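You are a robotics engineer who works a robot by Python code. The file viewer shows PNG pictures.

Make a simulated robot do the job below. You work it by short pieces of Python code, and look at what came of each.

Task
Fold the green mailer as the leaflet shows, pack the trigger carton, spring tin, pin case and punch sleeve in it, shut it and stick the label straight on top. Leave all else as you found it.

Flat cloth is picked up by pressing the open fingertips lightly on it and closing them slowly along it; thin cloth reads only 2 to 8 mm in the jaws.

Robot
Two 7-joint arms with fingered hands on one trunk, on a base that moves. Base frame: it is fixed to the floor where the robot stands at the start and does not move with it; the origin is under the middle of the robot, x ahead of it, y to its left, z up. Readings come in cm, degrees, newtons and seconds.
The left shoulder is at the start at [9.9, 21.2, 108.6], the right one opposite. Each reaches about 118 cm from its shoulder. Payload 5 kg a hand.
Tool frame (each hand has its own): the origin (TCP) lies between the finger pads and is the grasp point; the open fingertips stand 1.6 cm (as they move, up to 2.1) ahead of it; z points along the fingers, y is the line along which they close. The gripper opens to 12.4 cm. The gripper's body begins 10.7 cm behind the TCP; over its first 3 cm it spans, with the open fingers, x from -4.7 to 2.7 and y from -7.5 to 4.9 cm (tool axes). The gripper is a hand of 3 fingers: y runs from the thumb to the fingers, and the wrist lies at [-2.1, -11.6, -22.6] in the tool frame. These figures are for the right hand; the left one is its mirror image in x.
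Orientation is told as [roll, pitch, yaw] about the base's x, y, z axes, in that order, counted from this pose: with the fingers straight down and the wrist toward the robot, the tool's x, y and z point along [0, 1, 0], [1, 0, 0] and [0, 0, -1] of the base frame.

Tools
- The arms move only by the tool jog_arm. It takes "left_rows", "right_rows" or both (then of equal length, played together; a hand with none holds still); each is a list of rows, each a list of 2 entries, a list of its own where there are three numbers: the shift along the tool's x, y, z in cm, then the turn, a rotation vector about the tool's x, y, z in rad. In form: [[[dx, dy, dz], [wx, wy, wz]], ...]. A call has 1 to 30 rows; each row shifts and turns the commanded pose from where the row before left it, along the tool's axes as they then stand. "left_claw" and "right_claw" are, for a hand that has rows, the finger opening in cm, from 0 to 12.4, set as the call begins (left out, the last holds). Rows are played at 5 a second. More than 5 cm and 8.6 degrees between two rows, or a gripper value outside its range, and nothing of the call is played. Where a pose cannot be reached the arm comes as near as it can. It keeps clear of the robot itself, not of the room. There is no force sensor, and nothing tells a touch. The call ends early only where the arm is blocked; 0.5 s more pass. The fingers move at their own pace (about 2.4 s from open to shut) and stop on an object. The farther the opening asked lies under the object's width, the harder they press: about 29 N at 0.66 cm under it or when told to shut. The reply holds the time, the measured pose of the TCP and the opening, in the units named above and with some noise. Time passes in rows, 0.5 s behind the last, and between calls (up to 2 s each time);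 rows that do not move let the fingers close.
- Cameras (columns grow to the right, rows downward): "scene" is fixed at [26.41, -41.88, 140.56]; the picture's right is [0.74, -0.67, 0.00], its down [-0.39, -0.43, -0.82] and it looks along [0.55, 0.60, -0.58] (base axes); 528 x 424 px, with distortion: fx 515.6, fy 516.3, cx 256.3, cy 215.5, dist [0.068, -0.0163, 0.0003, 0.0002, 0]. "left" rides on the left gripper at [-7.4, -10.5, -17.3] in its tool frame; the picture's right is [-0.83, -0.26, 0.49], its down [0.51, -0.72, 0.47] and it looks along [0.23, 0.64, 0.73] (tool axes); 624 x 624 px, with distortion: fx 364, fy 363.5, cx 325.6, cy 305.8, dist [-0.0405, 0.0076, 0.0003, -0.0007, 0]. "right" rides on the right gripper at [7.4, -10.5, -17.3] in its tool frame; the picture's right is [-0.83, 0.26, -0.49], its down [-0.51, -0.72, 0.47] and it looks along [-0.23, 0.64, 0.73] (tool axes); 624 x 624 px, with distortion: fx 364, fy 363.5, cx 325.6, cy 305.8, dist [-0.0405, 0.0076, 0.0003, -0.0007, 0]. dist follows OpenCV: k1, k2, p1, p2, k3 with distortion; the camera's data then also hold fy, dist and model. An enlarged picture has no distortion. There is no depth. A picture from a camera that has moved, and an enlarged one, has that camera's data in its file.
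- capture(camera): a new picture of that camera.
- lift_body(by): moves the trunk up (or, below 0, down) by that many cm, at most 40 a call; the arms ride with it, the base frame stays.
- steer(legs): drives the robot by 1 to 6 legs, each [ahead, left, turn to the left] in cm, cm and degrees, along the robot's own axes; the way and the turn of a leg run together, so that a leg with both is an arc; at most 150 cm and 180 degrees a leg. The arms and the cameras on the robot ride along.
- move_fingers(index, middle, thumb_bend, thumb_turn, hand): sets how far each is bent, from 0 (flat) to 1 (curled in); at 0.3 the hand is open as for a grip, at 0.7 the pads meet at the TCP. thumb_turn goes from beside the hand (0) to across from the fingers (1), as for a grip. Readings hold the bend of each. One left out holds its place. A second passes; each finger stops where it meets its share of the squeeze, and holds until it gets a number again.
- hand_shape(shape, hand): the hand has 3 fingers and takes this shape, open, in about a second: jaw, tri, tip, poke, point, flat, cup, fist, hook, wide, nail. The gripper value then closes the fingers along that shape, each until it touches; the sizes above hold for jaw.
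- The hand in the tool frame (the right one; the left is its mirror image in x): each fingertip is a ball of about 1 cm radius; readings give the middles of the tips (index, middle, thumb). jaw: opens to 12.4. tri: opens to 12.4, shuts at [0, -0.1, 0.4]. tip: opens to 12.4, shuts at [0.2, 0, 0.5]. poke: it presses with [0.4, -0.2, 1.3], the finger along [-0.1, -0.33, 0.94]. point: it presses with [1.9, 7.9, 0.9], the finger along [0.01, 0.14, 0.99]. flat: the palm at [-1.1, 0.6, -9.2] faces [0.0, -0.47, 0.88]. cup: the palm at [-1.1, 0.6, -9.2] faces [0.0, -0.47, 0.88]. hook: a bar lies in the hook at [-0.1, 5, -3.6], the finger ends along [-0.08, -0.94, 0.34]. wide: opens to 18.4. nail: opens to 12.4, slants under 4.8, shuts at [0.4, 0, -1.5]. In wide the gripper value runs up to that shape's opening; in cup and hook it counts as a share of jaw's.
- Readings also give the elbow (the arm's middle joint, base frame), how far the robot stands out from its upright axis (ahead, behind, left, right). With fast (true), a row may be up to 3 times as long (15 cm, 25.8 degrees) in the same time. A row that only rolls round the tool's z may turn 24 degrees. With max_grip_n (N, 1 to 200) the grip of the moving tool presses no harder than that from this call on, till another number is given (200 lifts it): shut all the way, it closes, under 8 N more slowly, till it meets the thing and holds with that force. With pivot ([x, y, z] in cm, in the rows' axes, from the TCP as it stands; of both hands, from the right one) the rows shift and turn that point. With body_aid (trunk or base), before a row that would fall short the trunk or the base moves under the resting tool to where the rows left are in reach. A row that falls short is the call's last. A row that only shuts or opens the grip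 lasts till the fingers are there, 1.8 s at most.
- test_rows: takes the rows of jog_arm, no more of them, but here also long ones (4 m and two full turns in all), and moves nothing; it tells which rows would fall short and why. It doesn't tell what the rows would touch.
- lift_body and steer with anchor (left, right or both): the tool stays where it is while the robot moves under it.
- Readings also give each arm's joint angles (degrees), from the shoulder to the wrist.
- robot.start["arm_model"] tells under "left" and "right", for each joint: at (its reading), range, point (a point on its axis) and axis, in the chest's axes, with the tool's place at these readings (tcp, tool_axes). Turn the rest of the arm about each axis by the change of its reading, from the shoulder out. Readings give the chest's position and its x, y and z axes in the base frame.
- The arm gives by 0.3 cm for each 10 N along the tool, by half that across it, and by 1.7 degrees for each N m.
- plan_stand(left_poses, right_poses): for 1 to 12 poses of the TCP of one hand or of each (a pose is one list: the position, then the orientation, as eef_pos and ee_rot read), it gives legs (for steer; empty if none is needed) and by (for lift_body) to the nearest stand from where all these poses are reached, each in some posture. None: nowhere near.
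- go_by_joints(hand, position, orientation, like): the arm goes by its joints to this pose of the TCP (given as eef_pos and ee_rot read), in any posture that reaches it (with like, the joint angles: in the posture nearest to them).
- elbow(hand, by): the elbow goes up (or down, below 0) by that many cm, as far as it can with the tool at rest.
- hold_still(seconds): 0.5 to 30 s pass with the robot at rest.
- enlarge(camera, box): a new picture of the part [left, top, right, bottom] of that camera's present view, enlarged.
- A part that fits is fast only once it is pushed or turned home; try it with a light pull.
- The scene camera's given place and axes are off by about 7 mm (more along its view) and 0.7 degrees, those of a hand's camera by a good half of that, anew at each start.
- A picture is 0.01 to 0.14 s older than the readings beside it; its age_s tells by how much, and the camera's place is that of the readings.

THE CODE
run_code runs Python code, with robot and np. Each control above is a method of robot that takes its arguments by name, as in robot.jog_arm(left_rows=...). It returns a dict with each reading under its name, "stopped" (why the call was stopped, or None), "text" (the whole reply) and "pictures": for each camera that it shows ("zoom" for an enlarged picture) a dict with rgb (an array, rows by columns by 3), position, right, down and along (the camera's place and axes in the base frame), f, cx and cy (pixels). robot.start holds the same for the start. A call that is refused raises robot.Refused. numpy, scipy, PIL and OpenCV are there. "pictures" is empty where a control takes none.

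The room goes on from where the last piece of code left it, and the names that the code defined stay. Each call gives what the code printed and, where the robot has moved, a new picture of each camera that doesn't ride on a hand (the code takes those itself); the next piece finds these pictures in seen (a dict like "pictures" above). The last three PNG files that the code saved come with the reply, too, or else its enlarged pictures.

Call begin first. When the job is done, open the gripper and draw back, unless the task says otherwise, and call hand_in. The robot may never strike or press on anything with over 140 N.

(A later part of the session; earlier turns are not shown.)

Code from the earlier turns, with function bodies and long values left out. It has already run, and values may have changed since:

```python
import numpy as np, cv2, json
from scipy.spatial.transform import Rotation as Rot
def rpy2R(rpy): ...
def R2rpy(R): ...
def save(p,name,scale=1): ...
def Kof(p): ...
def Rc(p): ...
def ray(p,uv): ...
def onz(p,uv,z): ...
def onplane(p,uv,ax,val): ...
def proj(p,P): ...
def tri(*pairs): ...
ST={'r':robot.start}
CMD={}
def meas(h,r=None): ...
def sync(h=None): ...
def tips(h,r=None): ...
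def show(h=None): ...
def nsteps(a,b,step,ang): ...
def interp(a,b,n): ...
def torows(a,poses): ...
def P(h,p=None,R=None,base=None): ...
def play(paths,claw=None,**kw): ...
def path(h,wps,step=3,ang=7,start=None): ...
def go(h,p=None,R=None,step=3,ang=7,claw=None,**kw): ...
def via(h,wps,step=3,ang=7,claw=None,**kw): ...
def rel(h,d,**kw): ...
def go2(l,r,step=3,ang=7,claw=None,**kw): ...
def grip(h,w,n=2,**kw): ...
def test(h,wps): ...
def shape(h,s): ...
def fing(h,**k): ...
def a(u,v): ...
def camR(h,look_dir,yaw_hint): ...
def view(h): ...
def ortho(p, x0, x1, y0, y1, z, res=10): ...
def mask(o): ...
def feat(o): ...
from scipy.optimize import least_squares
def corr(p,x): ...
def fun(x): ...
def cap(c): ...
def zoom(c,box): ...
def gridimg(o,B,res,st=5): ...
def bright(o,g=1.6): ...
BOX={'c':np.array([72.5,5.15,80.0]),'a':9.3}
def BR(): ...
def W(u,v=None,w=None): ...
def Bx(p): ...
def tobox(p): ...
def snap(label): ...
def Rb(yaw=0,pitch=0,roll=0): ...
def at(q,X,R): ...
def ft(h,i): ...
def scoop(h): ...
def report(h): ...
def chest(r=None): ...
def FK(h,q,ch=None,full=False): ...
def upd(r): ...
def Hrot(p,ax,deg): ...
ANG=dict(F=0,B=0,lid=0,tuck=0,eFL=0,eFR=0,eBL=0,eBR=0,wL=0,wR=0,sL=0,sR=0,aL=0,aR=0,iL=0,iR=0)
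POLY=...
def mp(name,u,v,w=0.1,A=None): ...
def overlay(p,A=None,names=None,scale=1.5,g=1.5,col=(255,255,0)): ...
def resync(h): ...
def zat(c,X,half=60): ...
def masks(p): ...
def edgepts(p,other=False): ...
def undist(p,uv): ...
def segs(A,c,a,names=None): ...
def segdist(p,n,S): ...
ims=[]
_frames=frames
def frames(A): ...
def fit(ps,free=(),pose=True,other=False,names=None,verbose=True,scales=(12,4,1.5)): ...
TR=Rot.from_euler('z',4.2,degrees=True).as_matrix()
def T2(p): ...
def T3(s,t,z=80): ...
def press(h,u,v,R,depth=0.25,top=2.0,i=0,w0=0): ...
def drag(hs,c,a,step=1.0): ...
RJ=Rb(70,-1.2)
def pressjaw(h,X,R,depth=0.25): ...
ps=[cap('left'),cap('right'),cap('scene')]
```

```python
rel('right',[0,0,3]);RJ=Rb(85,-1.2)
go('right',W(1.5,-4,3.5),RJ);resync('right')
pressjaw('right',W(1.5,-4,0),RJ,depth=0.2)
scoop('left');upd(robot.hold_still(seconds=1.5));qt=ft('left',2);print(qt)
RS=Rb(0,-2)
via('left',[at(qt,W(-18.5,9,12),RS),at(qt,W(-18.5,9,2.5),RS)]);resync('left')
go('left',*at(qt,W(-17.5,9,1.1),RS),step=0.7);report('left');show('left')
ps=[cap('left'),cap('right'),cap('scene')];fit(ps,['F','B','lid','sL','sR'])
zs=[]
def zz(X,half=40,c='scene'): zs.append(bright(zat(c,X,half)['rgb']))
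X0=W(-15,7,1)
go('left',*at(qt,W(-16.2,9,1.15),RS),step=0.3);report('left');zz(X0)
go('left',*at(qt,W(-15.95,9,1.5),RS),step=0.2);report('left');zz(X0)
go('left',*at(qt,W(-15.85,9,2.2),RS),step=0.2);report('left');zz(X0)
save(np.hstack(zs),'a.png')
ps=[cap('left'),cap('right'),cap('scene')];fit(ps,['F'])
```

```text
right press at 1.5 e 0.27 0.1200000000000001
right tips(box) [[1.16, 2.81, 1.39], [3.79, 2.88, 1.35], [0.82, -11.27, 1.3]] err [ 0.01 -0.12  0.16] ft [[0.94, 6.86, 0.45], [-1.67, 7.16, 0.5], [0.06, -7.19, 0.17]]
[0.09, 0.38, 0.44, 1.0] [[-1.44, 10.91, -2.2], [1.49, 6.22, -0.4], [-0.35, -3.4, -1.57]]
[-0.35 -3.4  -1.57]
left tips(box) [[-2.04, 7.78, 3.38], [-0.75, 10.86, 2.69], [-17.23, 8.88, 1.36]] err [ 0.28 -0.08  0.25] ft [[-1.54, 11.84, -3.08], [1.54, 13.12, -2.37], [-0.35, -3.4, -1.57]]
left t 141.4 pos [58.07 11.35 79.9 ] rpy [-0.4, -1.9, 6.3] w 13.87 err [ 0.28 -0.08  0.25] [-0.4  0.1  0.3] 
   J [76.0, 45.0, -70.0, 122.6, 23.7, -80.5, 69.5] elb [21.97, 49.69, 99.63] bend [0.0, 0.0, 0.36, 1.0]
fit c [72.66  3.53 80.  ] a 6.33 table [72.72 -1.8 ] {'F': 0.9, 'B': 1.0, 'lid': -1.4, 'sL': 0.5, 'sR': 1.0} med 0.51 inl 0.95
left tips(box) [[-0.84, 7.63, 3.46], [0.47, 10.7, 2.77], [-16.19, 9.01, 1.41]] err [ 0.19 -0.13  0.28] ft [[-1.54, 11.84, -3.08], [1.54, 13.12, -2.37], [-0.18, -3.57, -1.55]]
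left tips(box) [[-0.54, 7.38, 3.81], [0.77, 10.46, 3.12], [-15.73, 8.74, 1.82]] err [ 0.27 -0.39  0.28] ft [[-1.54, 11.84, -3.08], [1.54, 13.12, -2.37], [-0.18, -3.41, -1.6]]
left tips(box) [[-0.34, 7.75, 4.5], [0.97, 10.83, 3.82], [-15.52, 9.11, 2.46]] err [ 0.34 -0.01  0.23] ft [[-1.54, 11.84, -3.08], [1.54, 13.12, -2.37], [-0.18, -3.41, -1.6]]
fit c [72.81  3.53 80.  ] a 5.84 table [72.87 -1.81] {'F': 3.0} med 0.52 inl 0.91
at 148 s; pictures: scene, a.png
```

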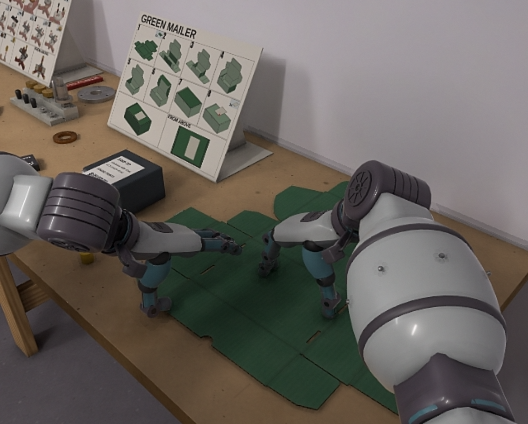

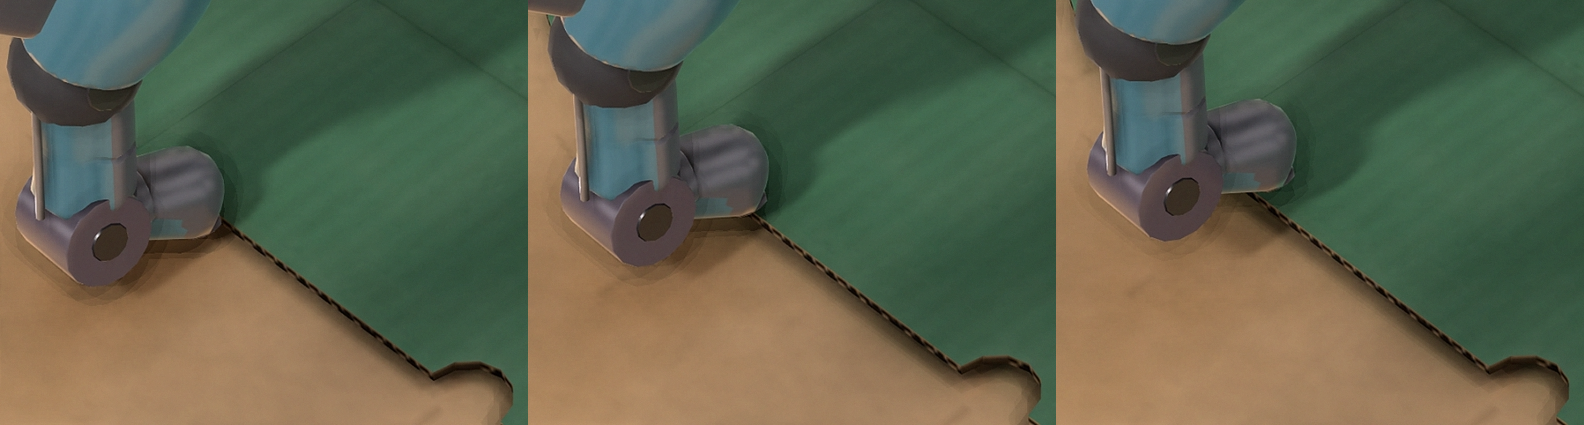

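```python
go('left',*at(qt,W(-17.6,9,2.2),RS),step=0.7)
go('left',*at(qt,W(-17.6,9,0.55),RS),step=0.5);report('left')
zs=[];X0=W(-15,7,1)
for u in [-16.6,-16.1,-15.7]:
    go('left',*at(qt,W(u,9,0.6),RS),step=0.25);report('left');zz(X0)
for u,w_ in [(-15.65,1.1),(-15.6,1.6),(-15.5,2.2)]:
    go('left',*at(qt,W(u,9,w_),RS),step=0.2);report('left');zz(X0)
save(np.vstack([np.hstack(zs[:3]),np.hstack(zs[3:])]),'a.png')
ps=[cap('left'),cap('right'),cap('scene')];fit(ps,['F'])
```

```text
left tips(box) [[-2.08, 7.62, 3.22], [-0.8, 10.7, 2.53], [-17.28, 8.87, 1.17]] err [ 0.37 -0.26  0.59] ft [[-1.54, 11.84, -3.08], [1.54, 13.12, -2.37], [-0.18, -3.41, -1.6]]
left tips(box) [[-1.27, 7.73, 3.06], [0.0, 10.82, 2.37], [-16.48, 8.96, 1.07]] err [ 0.15 -0.19  0.43] ft [[-1.54, 11.84, -3.08], [1.54, 13.12, -2.37], [-0.18, -3.41, -1.6]]
left tips(box) [[-0.73, 7.67, 3.02], [0.55, 10.75, 2.33], [-16.24, 8.93, 1.04]] err [ 0.19 -0.24  0.41] ft [[-1.54, 11.84, -3.08], [1.54, 13.12, -2.37], [-0.17, -3.71, -1.6]]
left tips(box) [[-0.43, 7.61, 3.03], [0.86, 10.69, 2.34], [-15.93, 8.87, 1.05]] err [ 0.11 -0.3   0.42] ft [[-1.54, 11.84, -3.08], [1.54, 13.12, -2.37], [-0.17, -3.71, -1.6]]
left tips(box) [[-0.26, 7.76, 3.43], [1.02, 10.84, 2.75], [-15.73, 9.05, 1.36]] err [ 0.22 -0.15  0.28] ft [[-1.54, 11.84, -3.08], [1.54, 13.12, -2.37], [-0.12, -3.68, -1.56]]
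left tips(box) [[-0.11, 7.77, 3.96], [1.17, 10.86, 3.28], [-15.31, 8.88, 1.93]] err [ 0.32 -0.15  0.31] ft [[-1.54, 11.84, -3.08], [1.54, 13.12, -2.37], [-0.28, -3.41, -1.59]]
left tips(box) [[-0.11, 7.83, 4.52], [1.16, 10.92, 3.84], [-15.31, 8.94, 2.49]] err [ 0.21 -0.1   0.27] ft [[-1.54, 11.84, -3.08], [1.54, 13.12, -2.37], [-0.28, -3.41, -1.59]]
fit c [73.29  3.58 80.  ] a 4.07 table [73.36 -1.8 ] {'F': 2.8} med 0.55 inl 0.91
at 161 s; pictures: scene, a.png
```

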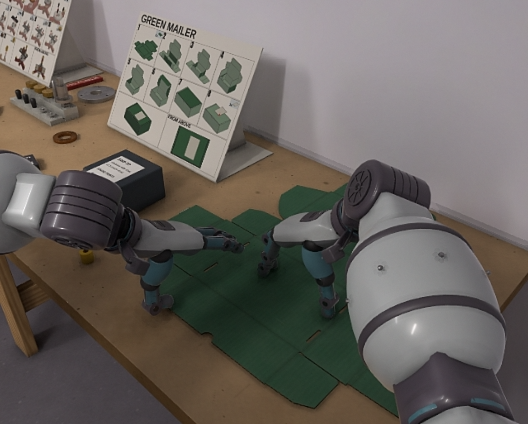

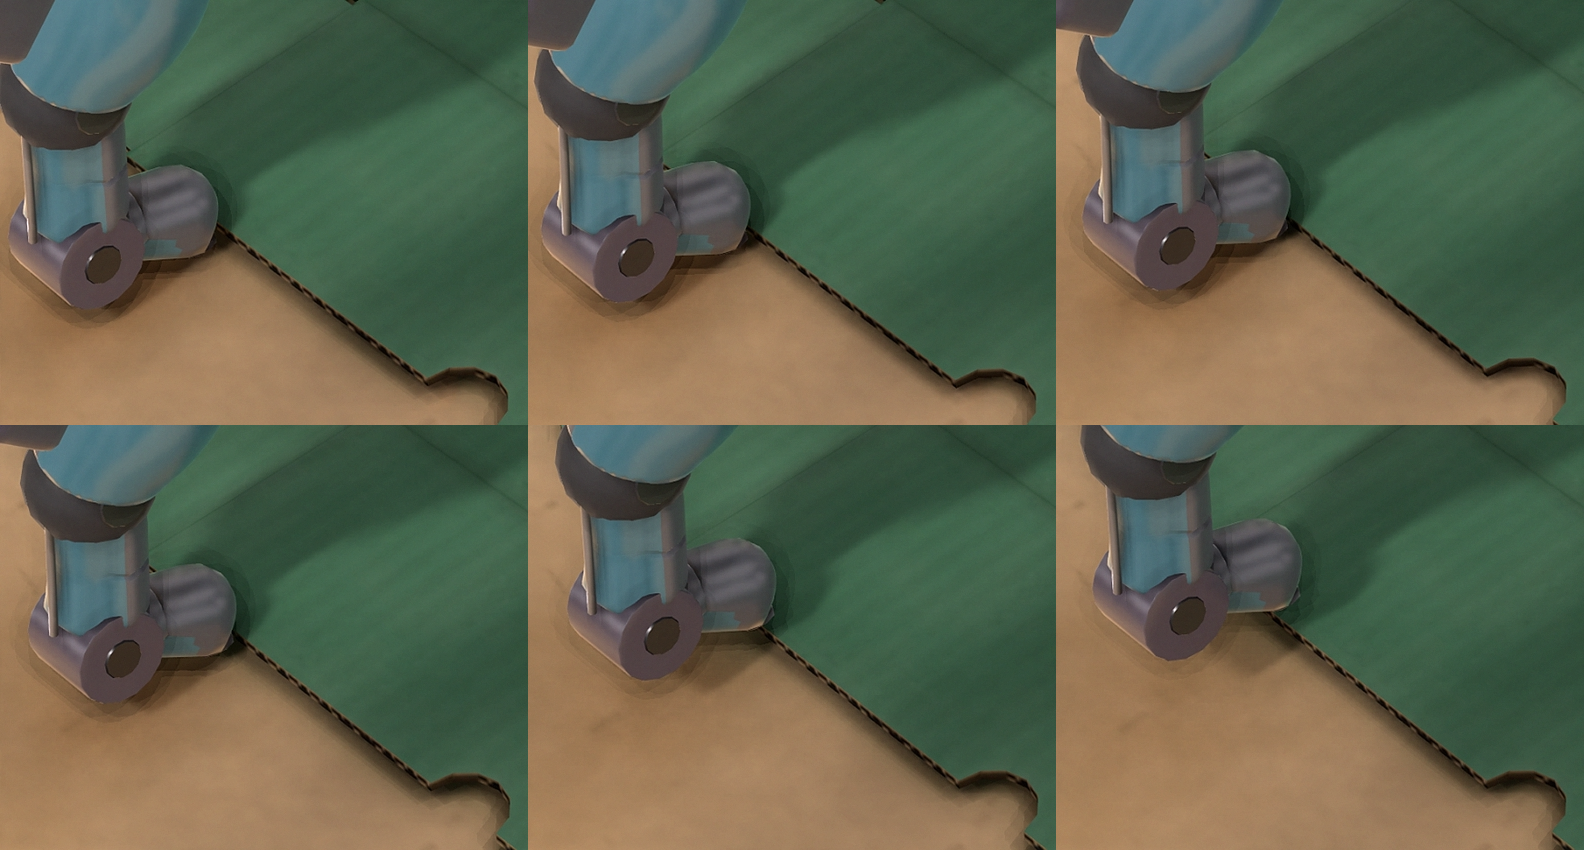

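```python
go2((CMD['left'][0]+[0,0,8],None),(CMD['right'][0]+[0,0,8],None))
shape('left','poke');shape('right','poke');upd(robot.hold_still(seconds=1.5))
ANG.update(F=2,B=0,lid=0,sL=0,sR=0)
ql,qr=ft('left',0),ft('right',0);RL,RR=Rb(-25,-15),Rb(25,-15)
go2(at(ql,W(9.8,21,8),RL),at(qr,W(9.8,-21,8),RR));go2(at(ql,W(9.8,21,2.2),RL),at(qr,W(9.8,-21,2.2),RR))
def avg(n=4):
    rs=[upd(robot.hold_still(seconds=0.5)) for _ in range(n)]
    return {h:(np.mean([meas(h,r)[0] for r in rs],0),Rot.from_matrix([meas(h,r)[1] for r in rs]).mean().as_matrix(),np.std([meas(h,r)[0] for r in rs],0)) for h in ('left','right')}
def resync(*hs,n=4):
    a=avg(n)
    for h in hs: print(h,'resync',(a[h][0]-CMD[h][0]).round(2),'sd',a[h][2]);CMD[h]=a[h][:2]
resync('left','right',n=6)
for hg in [1.6,1.3,1.1,0.95]:
    go2(at(ql,W(9.8,21,hg),RL),at(qr,W(9.8,-21,hg),RR));print(hg);report('left');report('right')
ps=[cap('left'),cap('right'),cap('scene')];fit(ps)
save(np.hstack([overlay(ps[0]),overlay(ps[1])]),'c.png')
```

```text
left resync [0.34 0.15 0.17] sd [0. 0. 0.]
right resync [-0.11 -0.06  0.1 ] sd [0. 0. 0.]
1.6
left tips(box) [[9.8, 20.87, 1.74], [8.64, 23.42, 7.37], [7.83, 21.5, 6.7]] err [ 0.01 -0.13  0.14] ft [[-0.57, 0.2, 0.4], [1.23, -0.37, -5.6], [-0.85, -0.47, -4.93]]
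right tips(box) [[9.79, -20.95, 1.53], [9.66, -23.16, 7.11], [9.17, -19.51, 6.09]] err [-0.01  0.04 -0.07] ft [[0.63, -0.79, 0.11], [-1.32, -0.39, -5.55], [2.19, 0.41, -4.29]]
1.3
left tips(box) [[9.84, 20.92, 1.19], [8.69, 23.47, 6.82], [7.88, 21.56, 6.16]] err [ 0.05 -0.07 -0.11] ft [[-0.57, 0.2, 0.4], [1.23, -0.37, -5.6], [-0.85, -0.47, -4.93]]
right tips(box) [[9.77, -20.95, 1.2], [9.64, -23.16, 6.78], [9.15, -19.51, 5.76]] err [-0.03  0.04 -0.1 ] ft [[0.63, -0.79, 0.11], [-1.32, -0.39, -5.55], [2.19, 0.41, -4.29]]
1.1
left tips(box) [[9.83, 20.87, 1.02], [8.68, 23.42, 6.65], [7.86, 21.51, 5.99]] err [ 0.04 -0.12 -0.08] ft [[-0.57, 0.2, 0.4], [1.23, -0.37, -5.6], [-0.85, -0.47, -4.93]]
right tips(box) [[9.97, -20.96, 0.93], [9.84, -23.16, 6.51], [9.35, -19.52, 5.49]] err [ 0.17  0.05 -0.17] ft [[0.63, -0.79, 0.11], [-1.32, -0.39, -5.55], [2.19, 0.41, -4.29]]
0.95
left tips(box) [[9.72, 20.79, 1.06], [8.57, 23.34, 6.69], [7.76, 21.42, 6.03]] err [-0.06 -0.21  0.11] ft [[-0.57, 0.2, 0.4], [1.23, -0.37, -5.6], [-0.85, -0.47, -4.93]]
right tips(box) [[10.14, -21.13, 0.89], [9.87, -23.29, 6.54], [9.39, -19.65, 5.52]] err [ 0.22 -0.08  0.01] ft [[0.54, -0.72, 0.2], [-1.32, -0.39, -5.55], [2.19, 0.41, -4.29]]
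fit c [73.27  3.62 80.  ] a 4.18 table [73.33 -1.76] {} med 0.66 inl 0.92
at 179 s; pictures: scene, c.png
```

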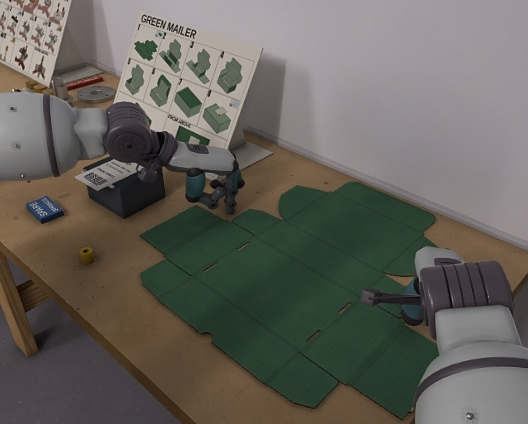

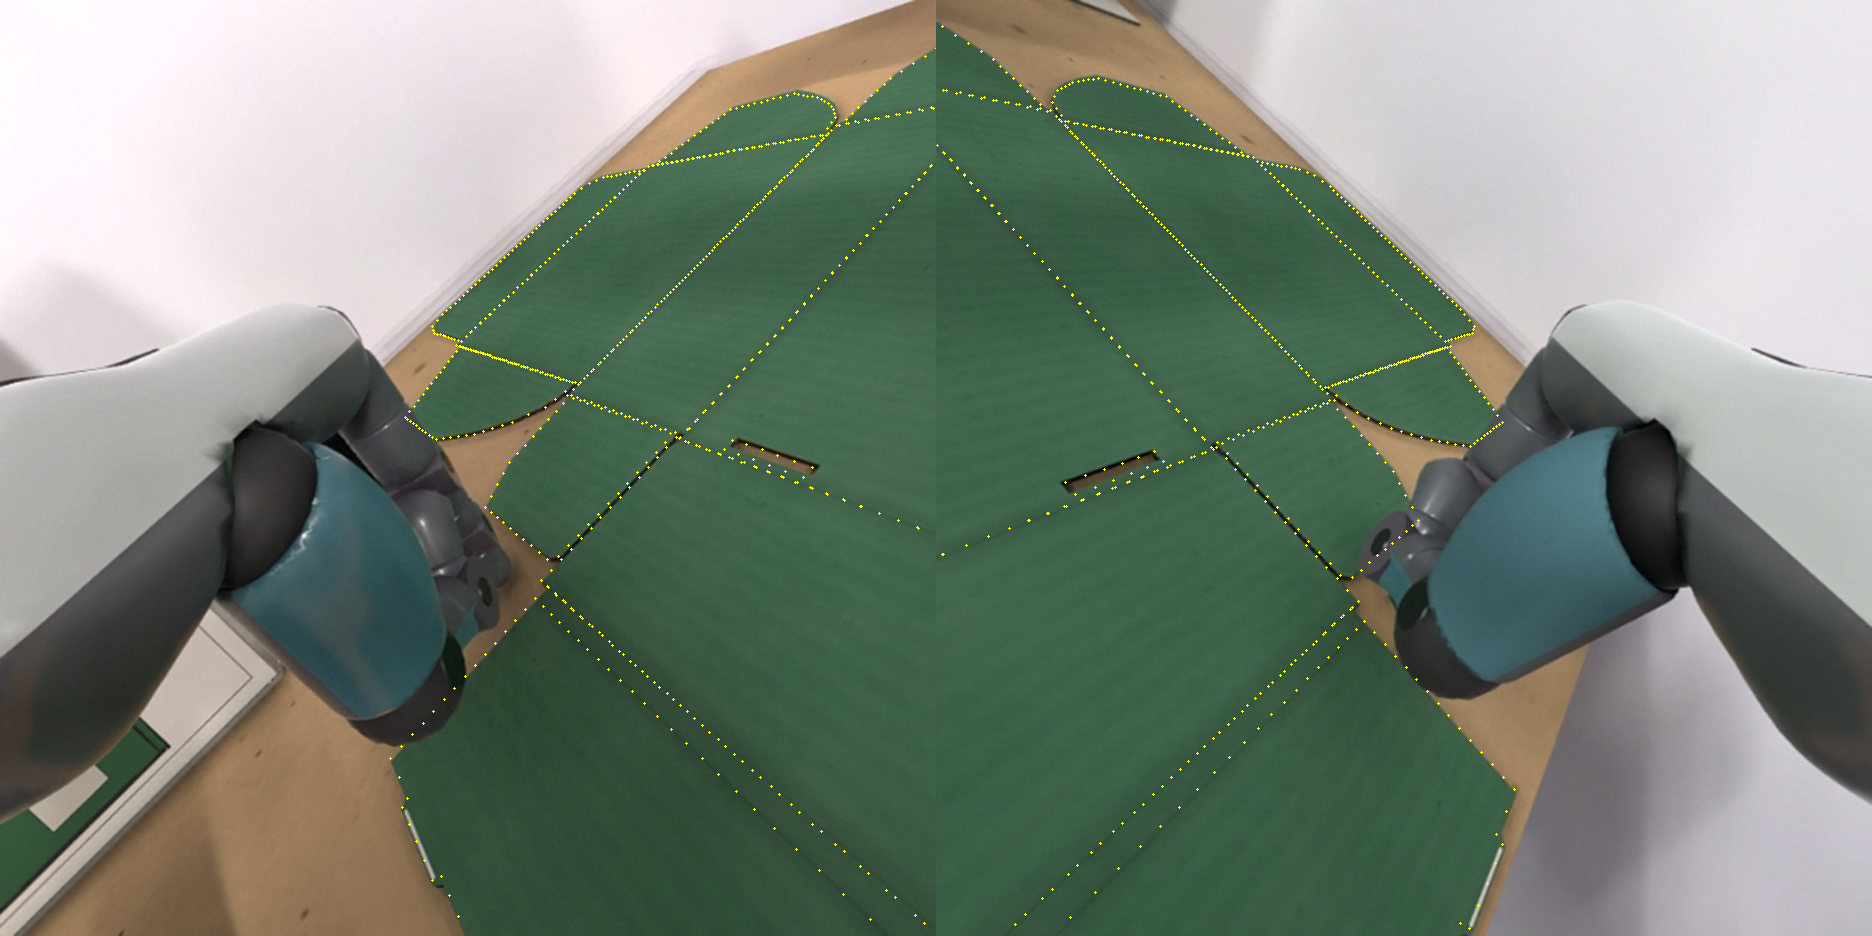

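```python
ZT=0.3
def segs(A,c,a,names=None):
    T=frames(A);Rz=Rot.from_euler('z',a,degrees=True).as_matrix();S=[]
    for k in (names or POLY):
        q=np.array([[u,v,ZT,1] for u,v in POLY[k]]);q=c+(q@T[k].T)[:,:3]@Rz.T
        S.append(np.stack([q,np.roll(q,-1,0)],1))
    return np.concatenate(S)
def overlay(p,A=None,names=None,scale=1.5,g=1.5,col=(255,255,0)):
    im=cv2.resize(bright(p['rgb'],g),None,fx=scale,fy=scale,interpolation=cv2.INTER_CUBIC)
    for a_,b_ in segs({**ANG,**(A or {})},BOX['c'],BOX['a'],names):
        n=max(2,int(np.linalg.norm(a_-b_)/0.5));pts=np.linspace(a_,b_,n)
        Q=(pts-p['position'])@Rc(p);ok=(Q[:,2]>2)&(np.hypot(Q[:,0],Q[:,1])<1.5*Q[:,2])
        if ok.any():
            for uv in (proj(p,pts[ok])+.5)*scale-.5: cv2.circle(im,(int(round(uv[0])),int(round(uv[1]))),1,col,-1)
    return im
HZ=0.15
go2(at(ql,W(8.7,20.0,1.0),RL),at(qr,W(8.7,-20.1,0.95),RR),step=0.5)
drag(['left','right'],T3(70.5,-6.2),4.2,step=0.7)
ps=[cap('left'),cap('right'),cap('scene')];fit(ps);report('left');report('right')
```

```text
fit c [71.33 -1.   80.  ] a 5.40 table [71.06 -6.23] {} med 0.43 inl 0.98
left tips(box) [[8.48, 19.94, 0.91], [7.42, 22.3, 6.58], [6.6, 20.35, 5.98]] err [-0.03 -0.13 -0.05] ft [[-0.39, 0.07, 0.4], [1.23, -0.37, -5.6], [-0.88, -0.39, -4.98]]
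right tips(box) [[8.72, -19.96, 0.89], [7.69, -22.41, 6.57], [6.95, -20.35, 6.12]] err [0.18 0.06 0.05] ft [[0.52, 0.0, 0.43], [-1.32, -0.39, -5.55], [0.86, -0.37, -5.08]]
at 182 s; pictures: scene
```

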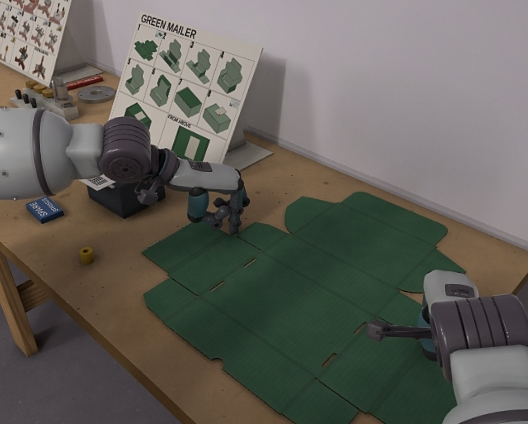

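```python
drag(['left','right'],T3(57.5,-6.5),4.6,step=1.0)
ps=[cap('left'),cap('right'),cap('scene')];fit(ps);report('left');report('right')
go2((CMD['left'][0]+[0.5,0.5,10],None),(CMD['right'][0]+[0.5,-0.5,10],None))
go('right',T3(70,-34,100),Rb(10,0))
ps=[cap('left'),cap('right'),cap('scene')];fit(ps);show()
```

```text
fit c [58.47 -1.97 80.  ] a 3.65 table [58.17 -6.25] {} med 0.57 inl 0.99
left tips(box) [[7.4, 19.54, 1.0], [6.38, 21.97, 6.69], [5.46, 20.03, 6.05]] err [-0.   -0.31  0.06] ft [[-0.52, 0.02, 0.41], [1.23, -0.37, -5.6], [-0.92, -0.55, -4.98]]
right tips(box) [[8.35, -19.96, 0.91], [7.39, -22.46, 6.58], [6.59, -20.56, 6.01]] err [0.15 0.16 0.06] ft [[0.52, 0.0, 0.43], [-1.32, -0.39, -5.55], [0.74, -0.48, -4.98]]
fit c [58.23 -2.05 80.  ] a 3.66 table [57.93 -6.3 ] {} med 0.43 inl 0.97
left t 188.1 pos [65.22 19.12 91.33] rpy [-0.2, -15.1, -21.4] w 0.0 err [ 0.03 -0.22 -0.  ] [-0.2 -0.   0.3] 
   J [80.3, 57.6, -60.8, 117.9, 46.5, -48.4, 32.0] elb [16.5, 56.22, 107.12] bend [0.71, 0.93, 1.0, 1.0]
right t 188.1 pos [ 72.65 -28.72  99.66] rpy [0.2, 0.1, 13.7] w 0.02 err [ 0.35  0.06 -0.34] [0.2 0.1 0. ] 
   J [75.0, 59.9, -36.7, 114.5, 54.9, -80.8, 35.8] elb [33.39, -64.2, 107.67] bend [0.71, 0.93, 1.0, 1.0]
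at 188 s; pictures: scene
```

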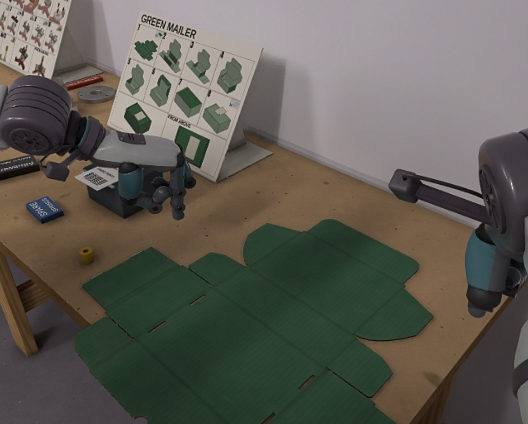

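```python
go('left',[60,22,108],[0,0,-10])
for w in [([38,42,108],[0,40,0]),([35,45,108],[20,45,0]),([35,45,108],[-20,45,0]),([35,45,108],[0,50,-40])]:
    print(w);test('left',[w])
```

```text
([38, 42, 108], [0, 40, 0])
every row is in reach
left fingertips at the last pose, as now bent (base frame): [[37.7, 41.4, 107.6], [41.2, 43.2, 112.6], [40.7, 41.0, 112.1]]
([35, 45, 108], [20, 45, 0])
every row is in reach
left fingertips at the last pose, as now bent (base frame): [[34.6, 44.5, 107.5], [38.7, 44.2, 112.3], [37.6, 42.3, 111.4]]
([35, 45, 108], [-20, 45, 0])
every row is in reach
left fingertips at the last pose, as now bent (base frame): [[34.8, 44.2, 107.8], [38.0, 48.0, 111.7], [38.0, 45.7, 111.8]]
([35, 45, 108], [0, 50, -40])
every row is in reach
left fingertips at the last pose, as now bent (base frame): [[34.4, 44.6, 107.7], [38.8, 43.3, 111.9], [36.9, 42.0, 111.5]]
at 190 s; pictures: scene
```

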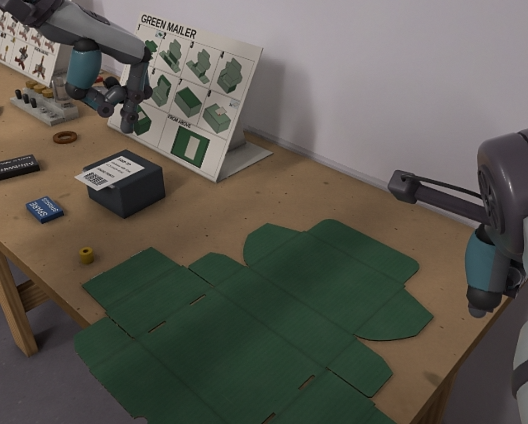

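```python
go('left',[35,45,108],[-15,52,0]);show('left');p=cap('left')
im=cv2.resize(bright(p['rgb']),None,fx=1.5,fy=1.5)
for xx in range(-80,61,20):
    for yy in range(-60,141,20):
        Q=(np.array([xx,yy,0])-p['position'])@Rc(p)
        if np.hypot(Q[0],Q[1])<1.3*Q[2]:
            uv=proj(p,[xx,yy,0])[0]*1.5;cv2.circle(im,(int(uv[0]),int(uv[1])),2,(255,255,0),-1);cv2.putText(im,f'{xx},{yy}',(int(uv[0]),int(uv[1])),0,.33,(255,255,0),1)
save(im,'a.png')
go('left',[55,25,105],[0,0,-10]);show('left')
```

```text
left t 192.7 pos [ 34.9   44.69 107.97] rpy [-15.3, 52.0, 0.1] w 0.0 err [-0.1  -0.31 -0.03] [-0.2 -0.   0.3] 
   J [93.1, 80.9, -53.6, 108.5, 107.0, -111.5, 32.9] elb [2.31, 62.08, 120.71] bend [0.71, 0.93, 1.0, 1.0]
left t 195.3 pos [ 54.96  24.85 105.19] rpy [-0.2, 0.0, -9.8] w 0.0 err [-0.04 -0.15  0.19] [-0.2  0.   0.2] 
   J [93.8, 65.3, -55.7, 127.7, 66.4, -76.8, 39.8] elb [14.08, 59.18, 116.03] bend [0.71, 0.93, 1.0, 1.0]
at 195 s; pictures: scene, a.png
```

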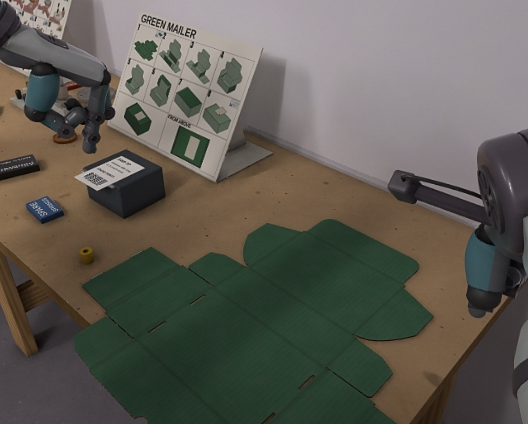

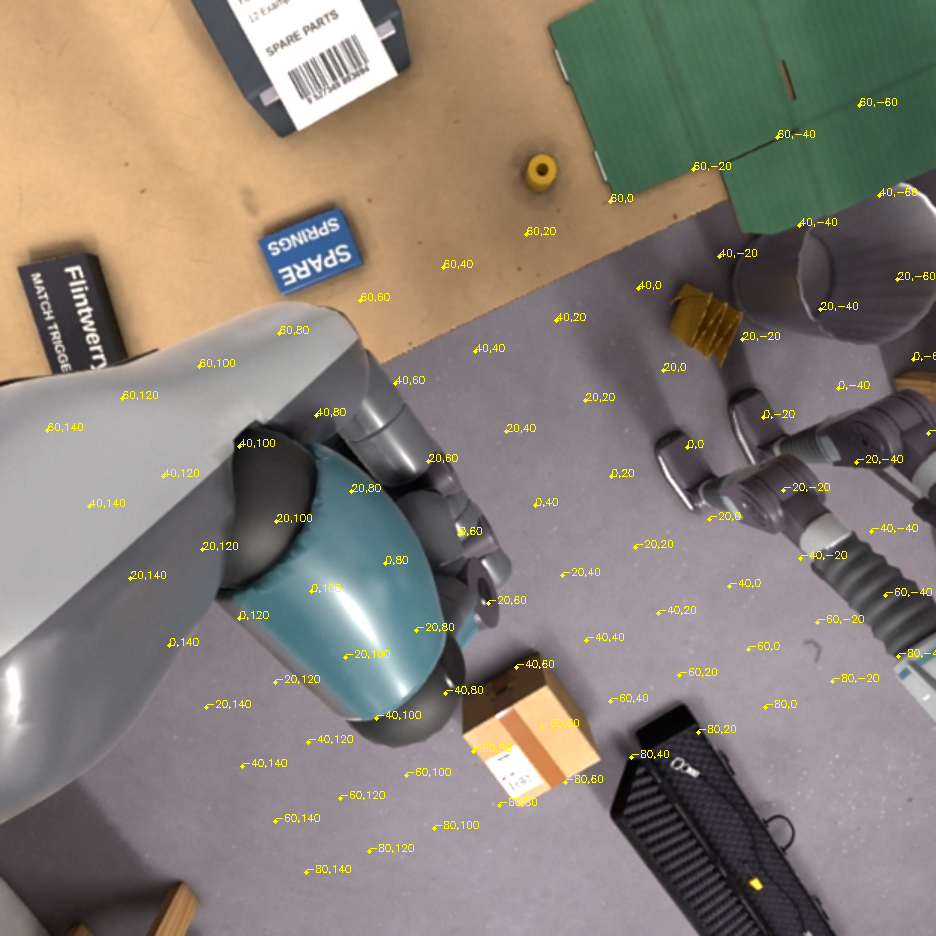

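```python
r=upd(robot.steer(legs=[[-13.6,2.35,-5.5]]));sync();print(r['robot x, y, heading'])
def resync(*hs,n=5):
    E={h:[] for h in hs};c0={h:CMD[h] for h in hs}
    ds=[[0,0,.4],[.3,0,.2],[0,.3,.5],[-.3,0,.3],[0,-.3,.2],[0,0,.6]][:n-1]+[[0,0,0]]
    for d in ds:
        play({h:[(c0[h][0]+d,c0[h][1])] for h in hs})
        for h in hs: E[h].append(np.r_[meas(h)[0]-CMD[h][0],Rot.from_matrix(meas(h)[1]@CMD[h][1].T).as_rotvec()])
    for h in hs:
        e=np.mean(E[h],0);print(h,'resync',e[:3].round(2),np.degrees(e[3:]).round(1),'sd',np.std(E[h],0)[:3].round(2))
        CMD[h]=(CMD[h][0]+e[:3],Rot.from_rotvec(e[3:]).as_matrix()@CMD[h][1])
shape('right','jaw');grip('right',12.4,3);scoop('left');upd(robot.hold_still(seconds=1.5));qt=ft('left',2)
RJ=Rb(85,-1.2);RS=Rb(0,-12)
go('right',W(2,-4.5,12),RJ);go('left',*at(qt,W(-19,9,8),RS));resync('left','right');show()
ps=[cap('left'),cap('right'),cap('scene')];fit(ps,['F'])
pressjaw('right',W(2,-4.5,0),Rb(85,-1.2),depth=0.3)
def show_tips_at(h,pose): print(Bx(pose[0]+np.array(ST['r'][h+'_fingertips'])@pose[1].T))
show_tips_at('left',at(qt,W(-19,9,-1.3),RS))
```

```text
[-18.06, -6.86, 4.1]
[0.06, 0.41, 0.44, 1.0] [[-1.53, 11.22, -2.44], [1.57, 5.81, -0.41], [-0.25, -3.4, -1.54]]
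left resync [-0.17 -0.05  0.16] [ 0.2 -0.1 -0.1] sd [0.07 0.05 0.07]
right resync [ 0.1  -0.05  0.08] [ 0.   0.  -0.1] sd [0.03 0.06 0.04]
left t 216.4 pos [42.11  6.18 87.32] rpy [0.2, -12.1, 3.5] w 13.84 err [-0.04  0.03 -0.04] [-0.  0. -0.] 
   J [77.1, 47.0, -70.7, 134.6, 14.3, -89.1, 76.0] elb [12.82, 49.33, 101.04] bend [0.0, 0.0, 0.36, 1.0]
right t 216.4 pos [60.58 -6.39 92.08] rpy [0.0, -1.3, 88.6] w 11.7 err [-0.03  0.07 -0.  ] [ 0.1 -0.   0. ] 
   J [85.8, 29.2, -49.0, 84.6, 84.8, -80.2, -42.6] elb [29.68, -45.94, 102.18] bend [0.31, 0.3, 0.34, 0.97]
fit c [58.3  -1.86 80.  ] a 3.48 table [58.01 -6.13] {'F': 0.3} med 0.57 inl 0.93
right press at 1.5 e 0.33 0.20000000000000018
right tips(box) [[1.68, 2.58, 1.56], [4.14, 2.54, 1.53], [1.43, -11.76, 1.34]] err [ 0.02 -0.04  0.29] ft [[0.94, 7.06, 0.41], [-1.52, 7.23, 0.45], [-0.03, -7.25, 0.26]]
[[ -4.43   7.73   3.28]
 [ -3.12  10.79   2.99]
 [-19.     9.    -1.3 ]]
at 222 s; pictures: scene
```

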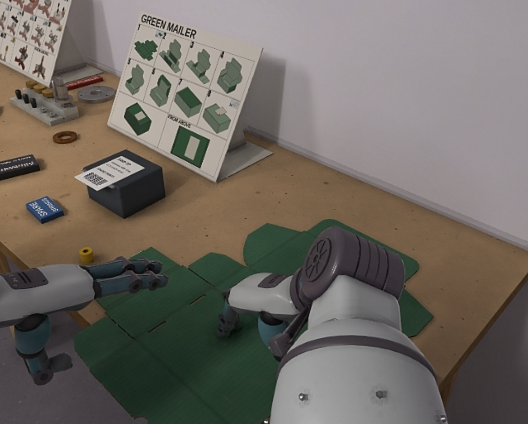

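```python
def fpt(th,rho,v,off=1.15):
    t=np.radians(th);return W(-7.75-rho*np.cos(t)-off*np.sin(t),v,0.15+rho*np.sin(t)-off*np.cos(t))
def fpose(th,v=9,off=1.15):
    return at(qt,fpt(th,np.interp(th,[0,60],[6.9,6.1]),v,off),Rb(0,np.interp(th,[0,40],[-12,-2])))
RS=Rb(0,-12)
via('left',[at(qt,W(-19,9,-1.6),RS),at(qt,W(-14.65,9,-1.6),RS)],step=1.5);report('left')
via('left',[fpose(t) for t in range(0,61,6)],step=1.0);report('left');report('right')
ANG['F']=60;ps=[cap('left'),cap('right')];fit(ps,['F','eFL','eFR']);a1=overlay(ps[1])
via('left',[fpose(60,off=3),fpose(45,off=3.5)],step=1.0)
ps=[cap('left'),cap('right')];fit(ps,['F','eFL','eFR'])
save(np.hstack([a1,overlay(ps[1])]),'c.png');save(overlay(ps[0]),'d.png')
```

```text
left tips(box) [[0.01, 7.78, 2.99], [1.33, 10.84, 2.68], [-14.56, 9.06, -1.57]] err [0.08 0.07 0.02] ft [[-1.57, 11.8, -2.99], [1.49, 13.03, -2.43], [-0.25, -3.4, -1.54]]
left tips(box) [[3.18, 7.73, 6.84], [4.45, 10.78, 6.31], [-12.24, 9.12, 4.81]] err [-0.13  0.08 -0.09] ft [[-1.57, 11.8, -2.99], [1.49, 13.03, -2.43], [-0.24, -3.7, -1.61]]
right tips(box) [[1.77, 2.69, 1.9], [4.33, 2.63, 1.86], [1.51, -11.15, 1.94]] err [0.08 0.08 0.69] ft [[0.94, 7.06, 0.41], [-1.61, 7.22, 0.46], [-0.02, -6.75, 0.13]]
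fit c [58.88 -1.69 80.  ] a 1.55 table [58.6 -6. ] {'F': 43.9, 'eFL': 4.5, 'eFR': -24.3} med 0.60 inl 0.71
fit c [58.84 -1.75 80.  ] a 1.71 table [58.55 -6.05] {'F': 25.6, 'eFL': 0.7, 'eFR': -24.3} med 0.64 inl 0.88
at 233 s; pictures: scene, c.png, d.png
```

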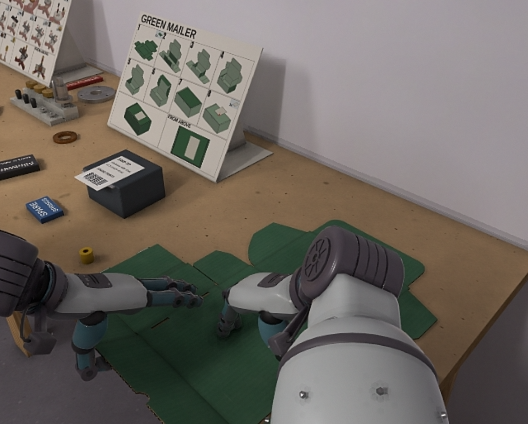

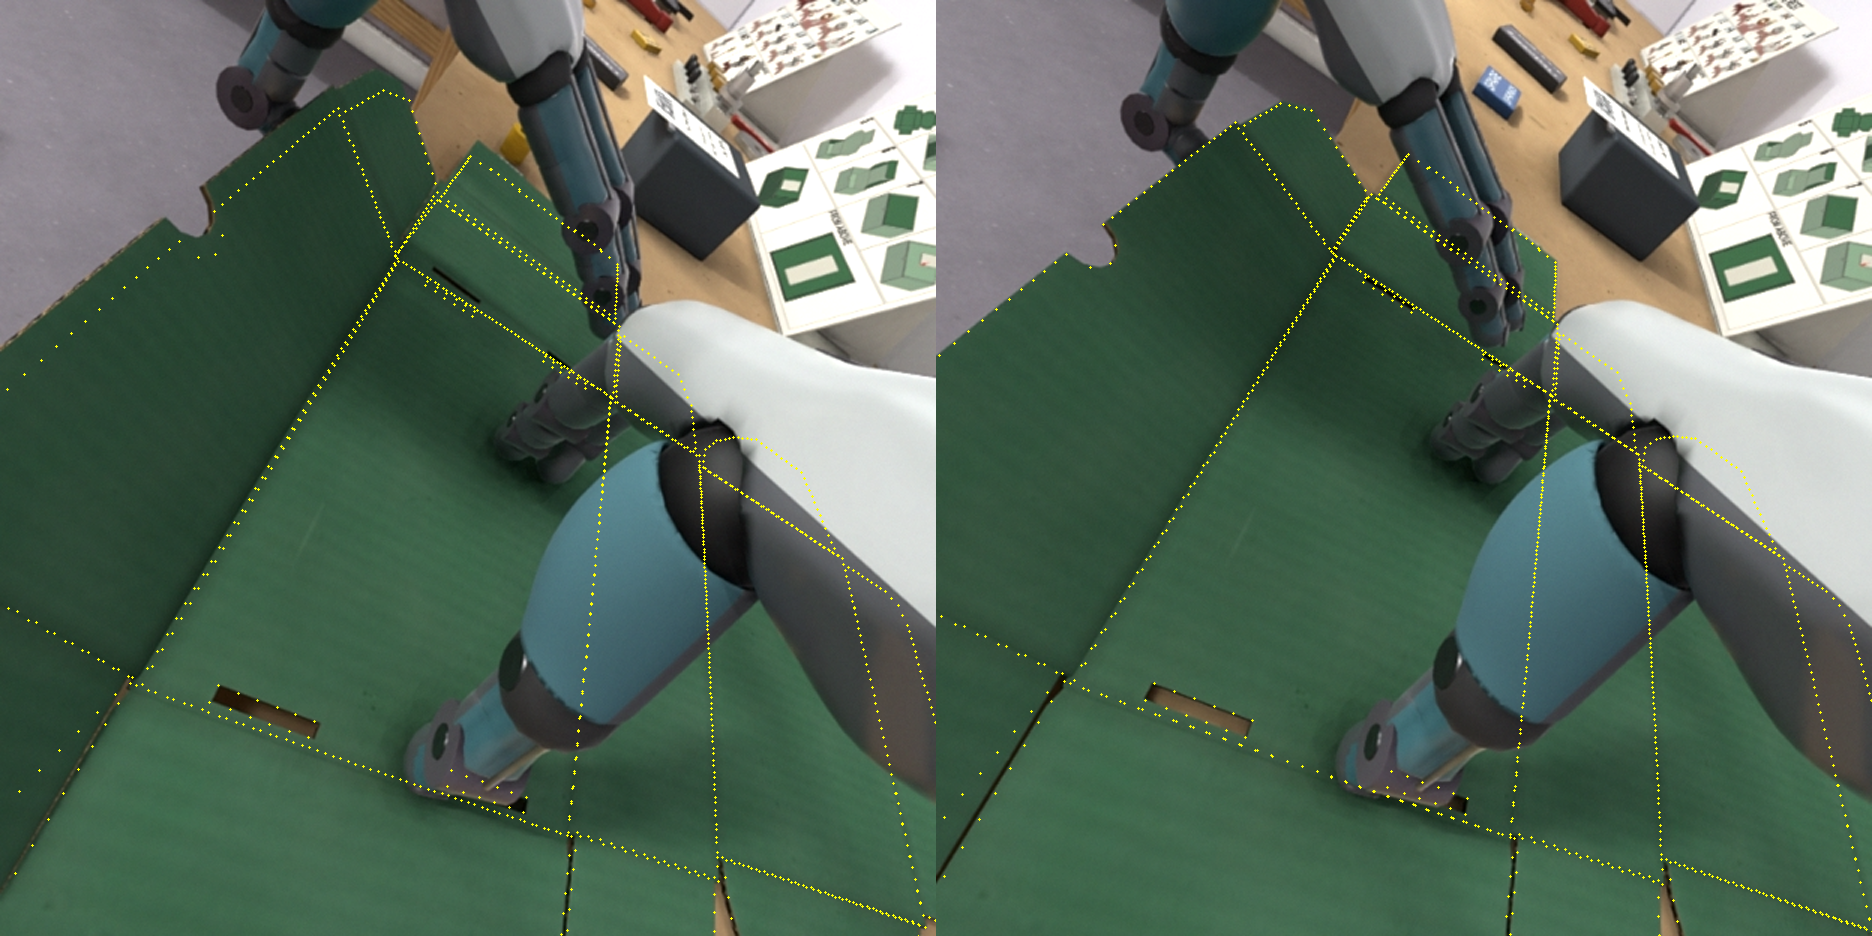

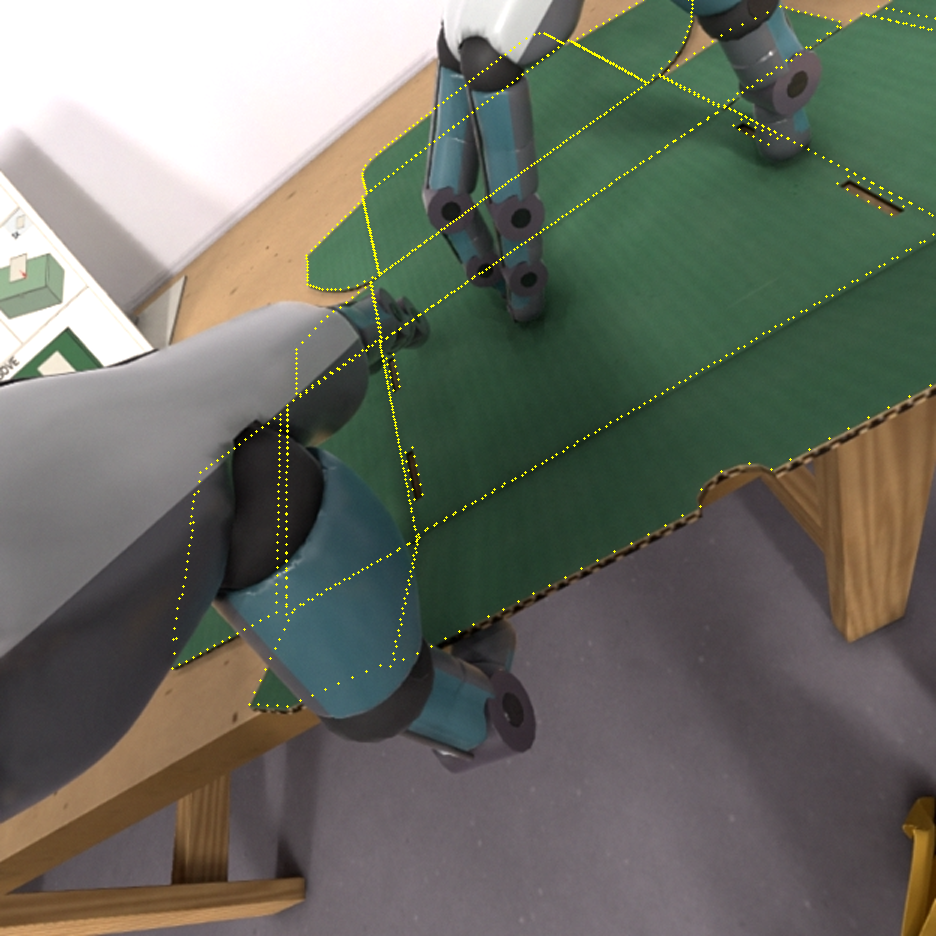

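```python
ANG['eFR']=0
go('left',*at(qt,W(-15.0,9,-1.3),Rb(0,-12)),step=1.0)
ps=[cap('left'),cap('right')];fit(ps,['F']);report('right')
rel('right',[0,0,1.5]);go('right',W(-3.5,-3.5,3),Rb(90,-1.2))
ps=[cap('left'),cap('right')];fit(ps,['F'])
go('right',W(-3.5,-3.5,1.15),Rb(90,-1.2),step=0.7);report('right')
def fpose(th,v=8,off=1.15):
    return at(qt,fpt(th,np.interp(th,[0,60],[6.9,6.4]),v,off),Rb(-0,np.interp(th,[0,40],[-12,-2])))
via('left',[fpose(t,9) for t in range(0,61,6)],step=1.0);report('left');report('right')
ANG['F']=55;ps=[cap('left'),cap('right')];fit(ps,['F']);a1=overlay(ps[1])
via('left',[fpose(t,9) for t in range(66,91,6)],step=1.0);report('left');report('right')
ANG['F']=85;ps=[cap('left'),cap('right')];fit(ps,['F']);a2=overlay(ps[1])
save(np.hstack([a1,a2]),'c.png');save(overlay(ps[0]),'d.png')
```

```text
fit c [58.83 -1.77 80.  ] a 1.70 table [58.54 -6.07] {'F': 19.8} med 0.57 inl 0.96
right tips(box) [[1.13, 2.59, 1.37], [3.6, 2.6, 1.25], [1.14, -11.32, 1.35]] err [0.06 0.01 0.12] ft [[0.94, 7.06, 0.41], [-1.53, 7.2, 0.54], [0.15, -6.83, 0.11]]
fit c [58.68 -1.9  80.  ] a 1.68 table [58.38 -6.2 ] {'F': 20.6} med 0.60 inl 0.96
right tips(box) [[-4.44, 3.63, 1.44], [-2.0, 3.76, 1.46], [-3.41, -10.66, 1.26]] err [-0.01  0.06  0.51] ft [[0.94, 7.06, 0.41], [-1.5, 7.19, 0.41], [-0.11, -7.23, 0.2]]
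left tips(box) [[2.89, 7.7, 6.86], [4.13, 10.77, 6.35], [-12.47, 9.03, 4.88]] err [-0.3  -0.   -0.28] ft [[-1.57, 11.8, -2.99], [1.49, 13.03, -2.43], [-0.21, -3.62, -1.6]]
right tips(box) [[-4.31, 3.63, 1.52], [-1.63, 3.78, 1.42], [-3.37, -10.68, 1.29]] err [0.12 0.06 0.55] ft [[0.94, 7.06, 0.41], [-1.74, 7.21, 0.53], [-0.02, -7.25, 0.17]]
fit c [59.01 -1.8  80.  ] a 0.88 table [58.72 -6.12] {'F': 52.1} med 0.63 inl 0.98
left tips(box) [[6.14, 7.87, 8.52], [7.38, 10.94, 7.99], [-9.24, 9.2, 6.55]] err [-0.1   0.1  -0.04] ft [[-1.57, 11.8, -2.99], [1.49, 13.03, -2.43], [-0.15, -3.64, -1.59]]
right tips(box) [[-4.67, 3.5, 1.52], [-2.12, 3.6, 1.44], [-3.61, -10.48, 1.29]] err [0.12 0.08 0.54] ft [[0.94, 7.06, 0.41], [-1.61, 7.14, 0.51], [0.01, -6.93, 0.16]]
fit c [59.06 -1.68 80.  ] a 0.52 table [58.77 -6.  ] {'F': 83.3} med 1.47 inl 0.58
at 247 s; pictures: scene, c.png, d.png
```

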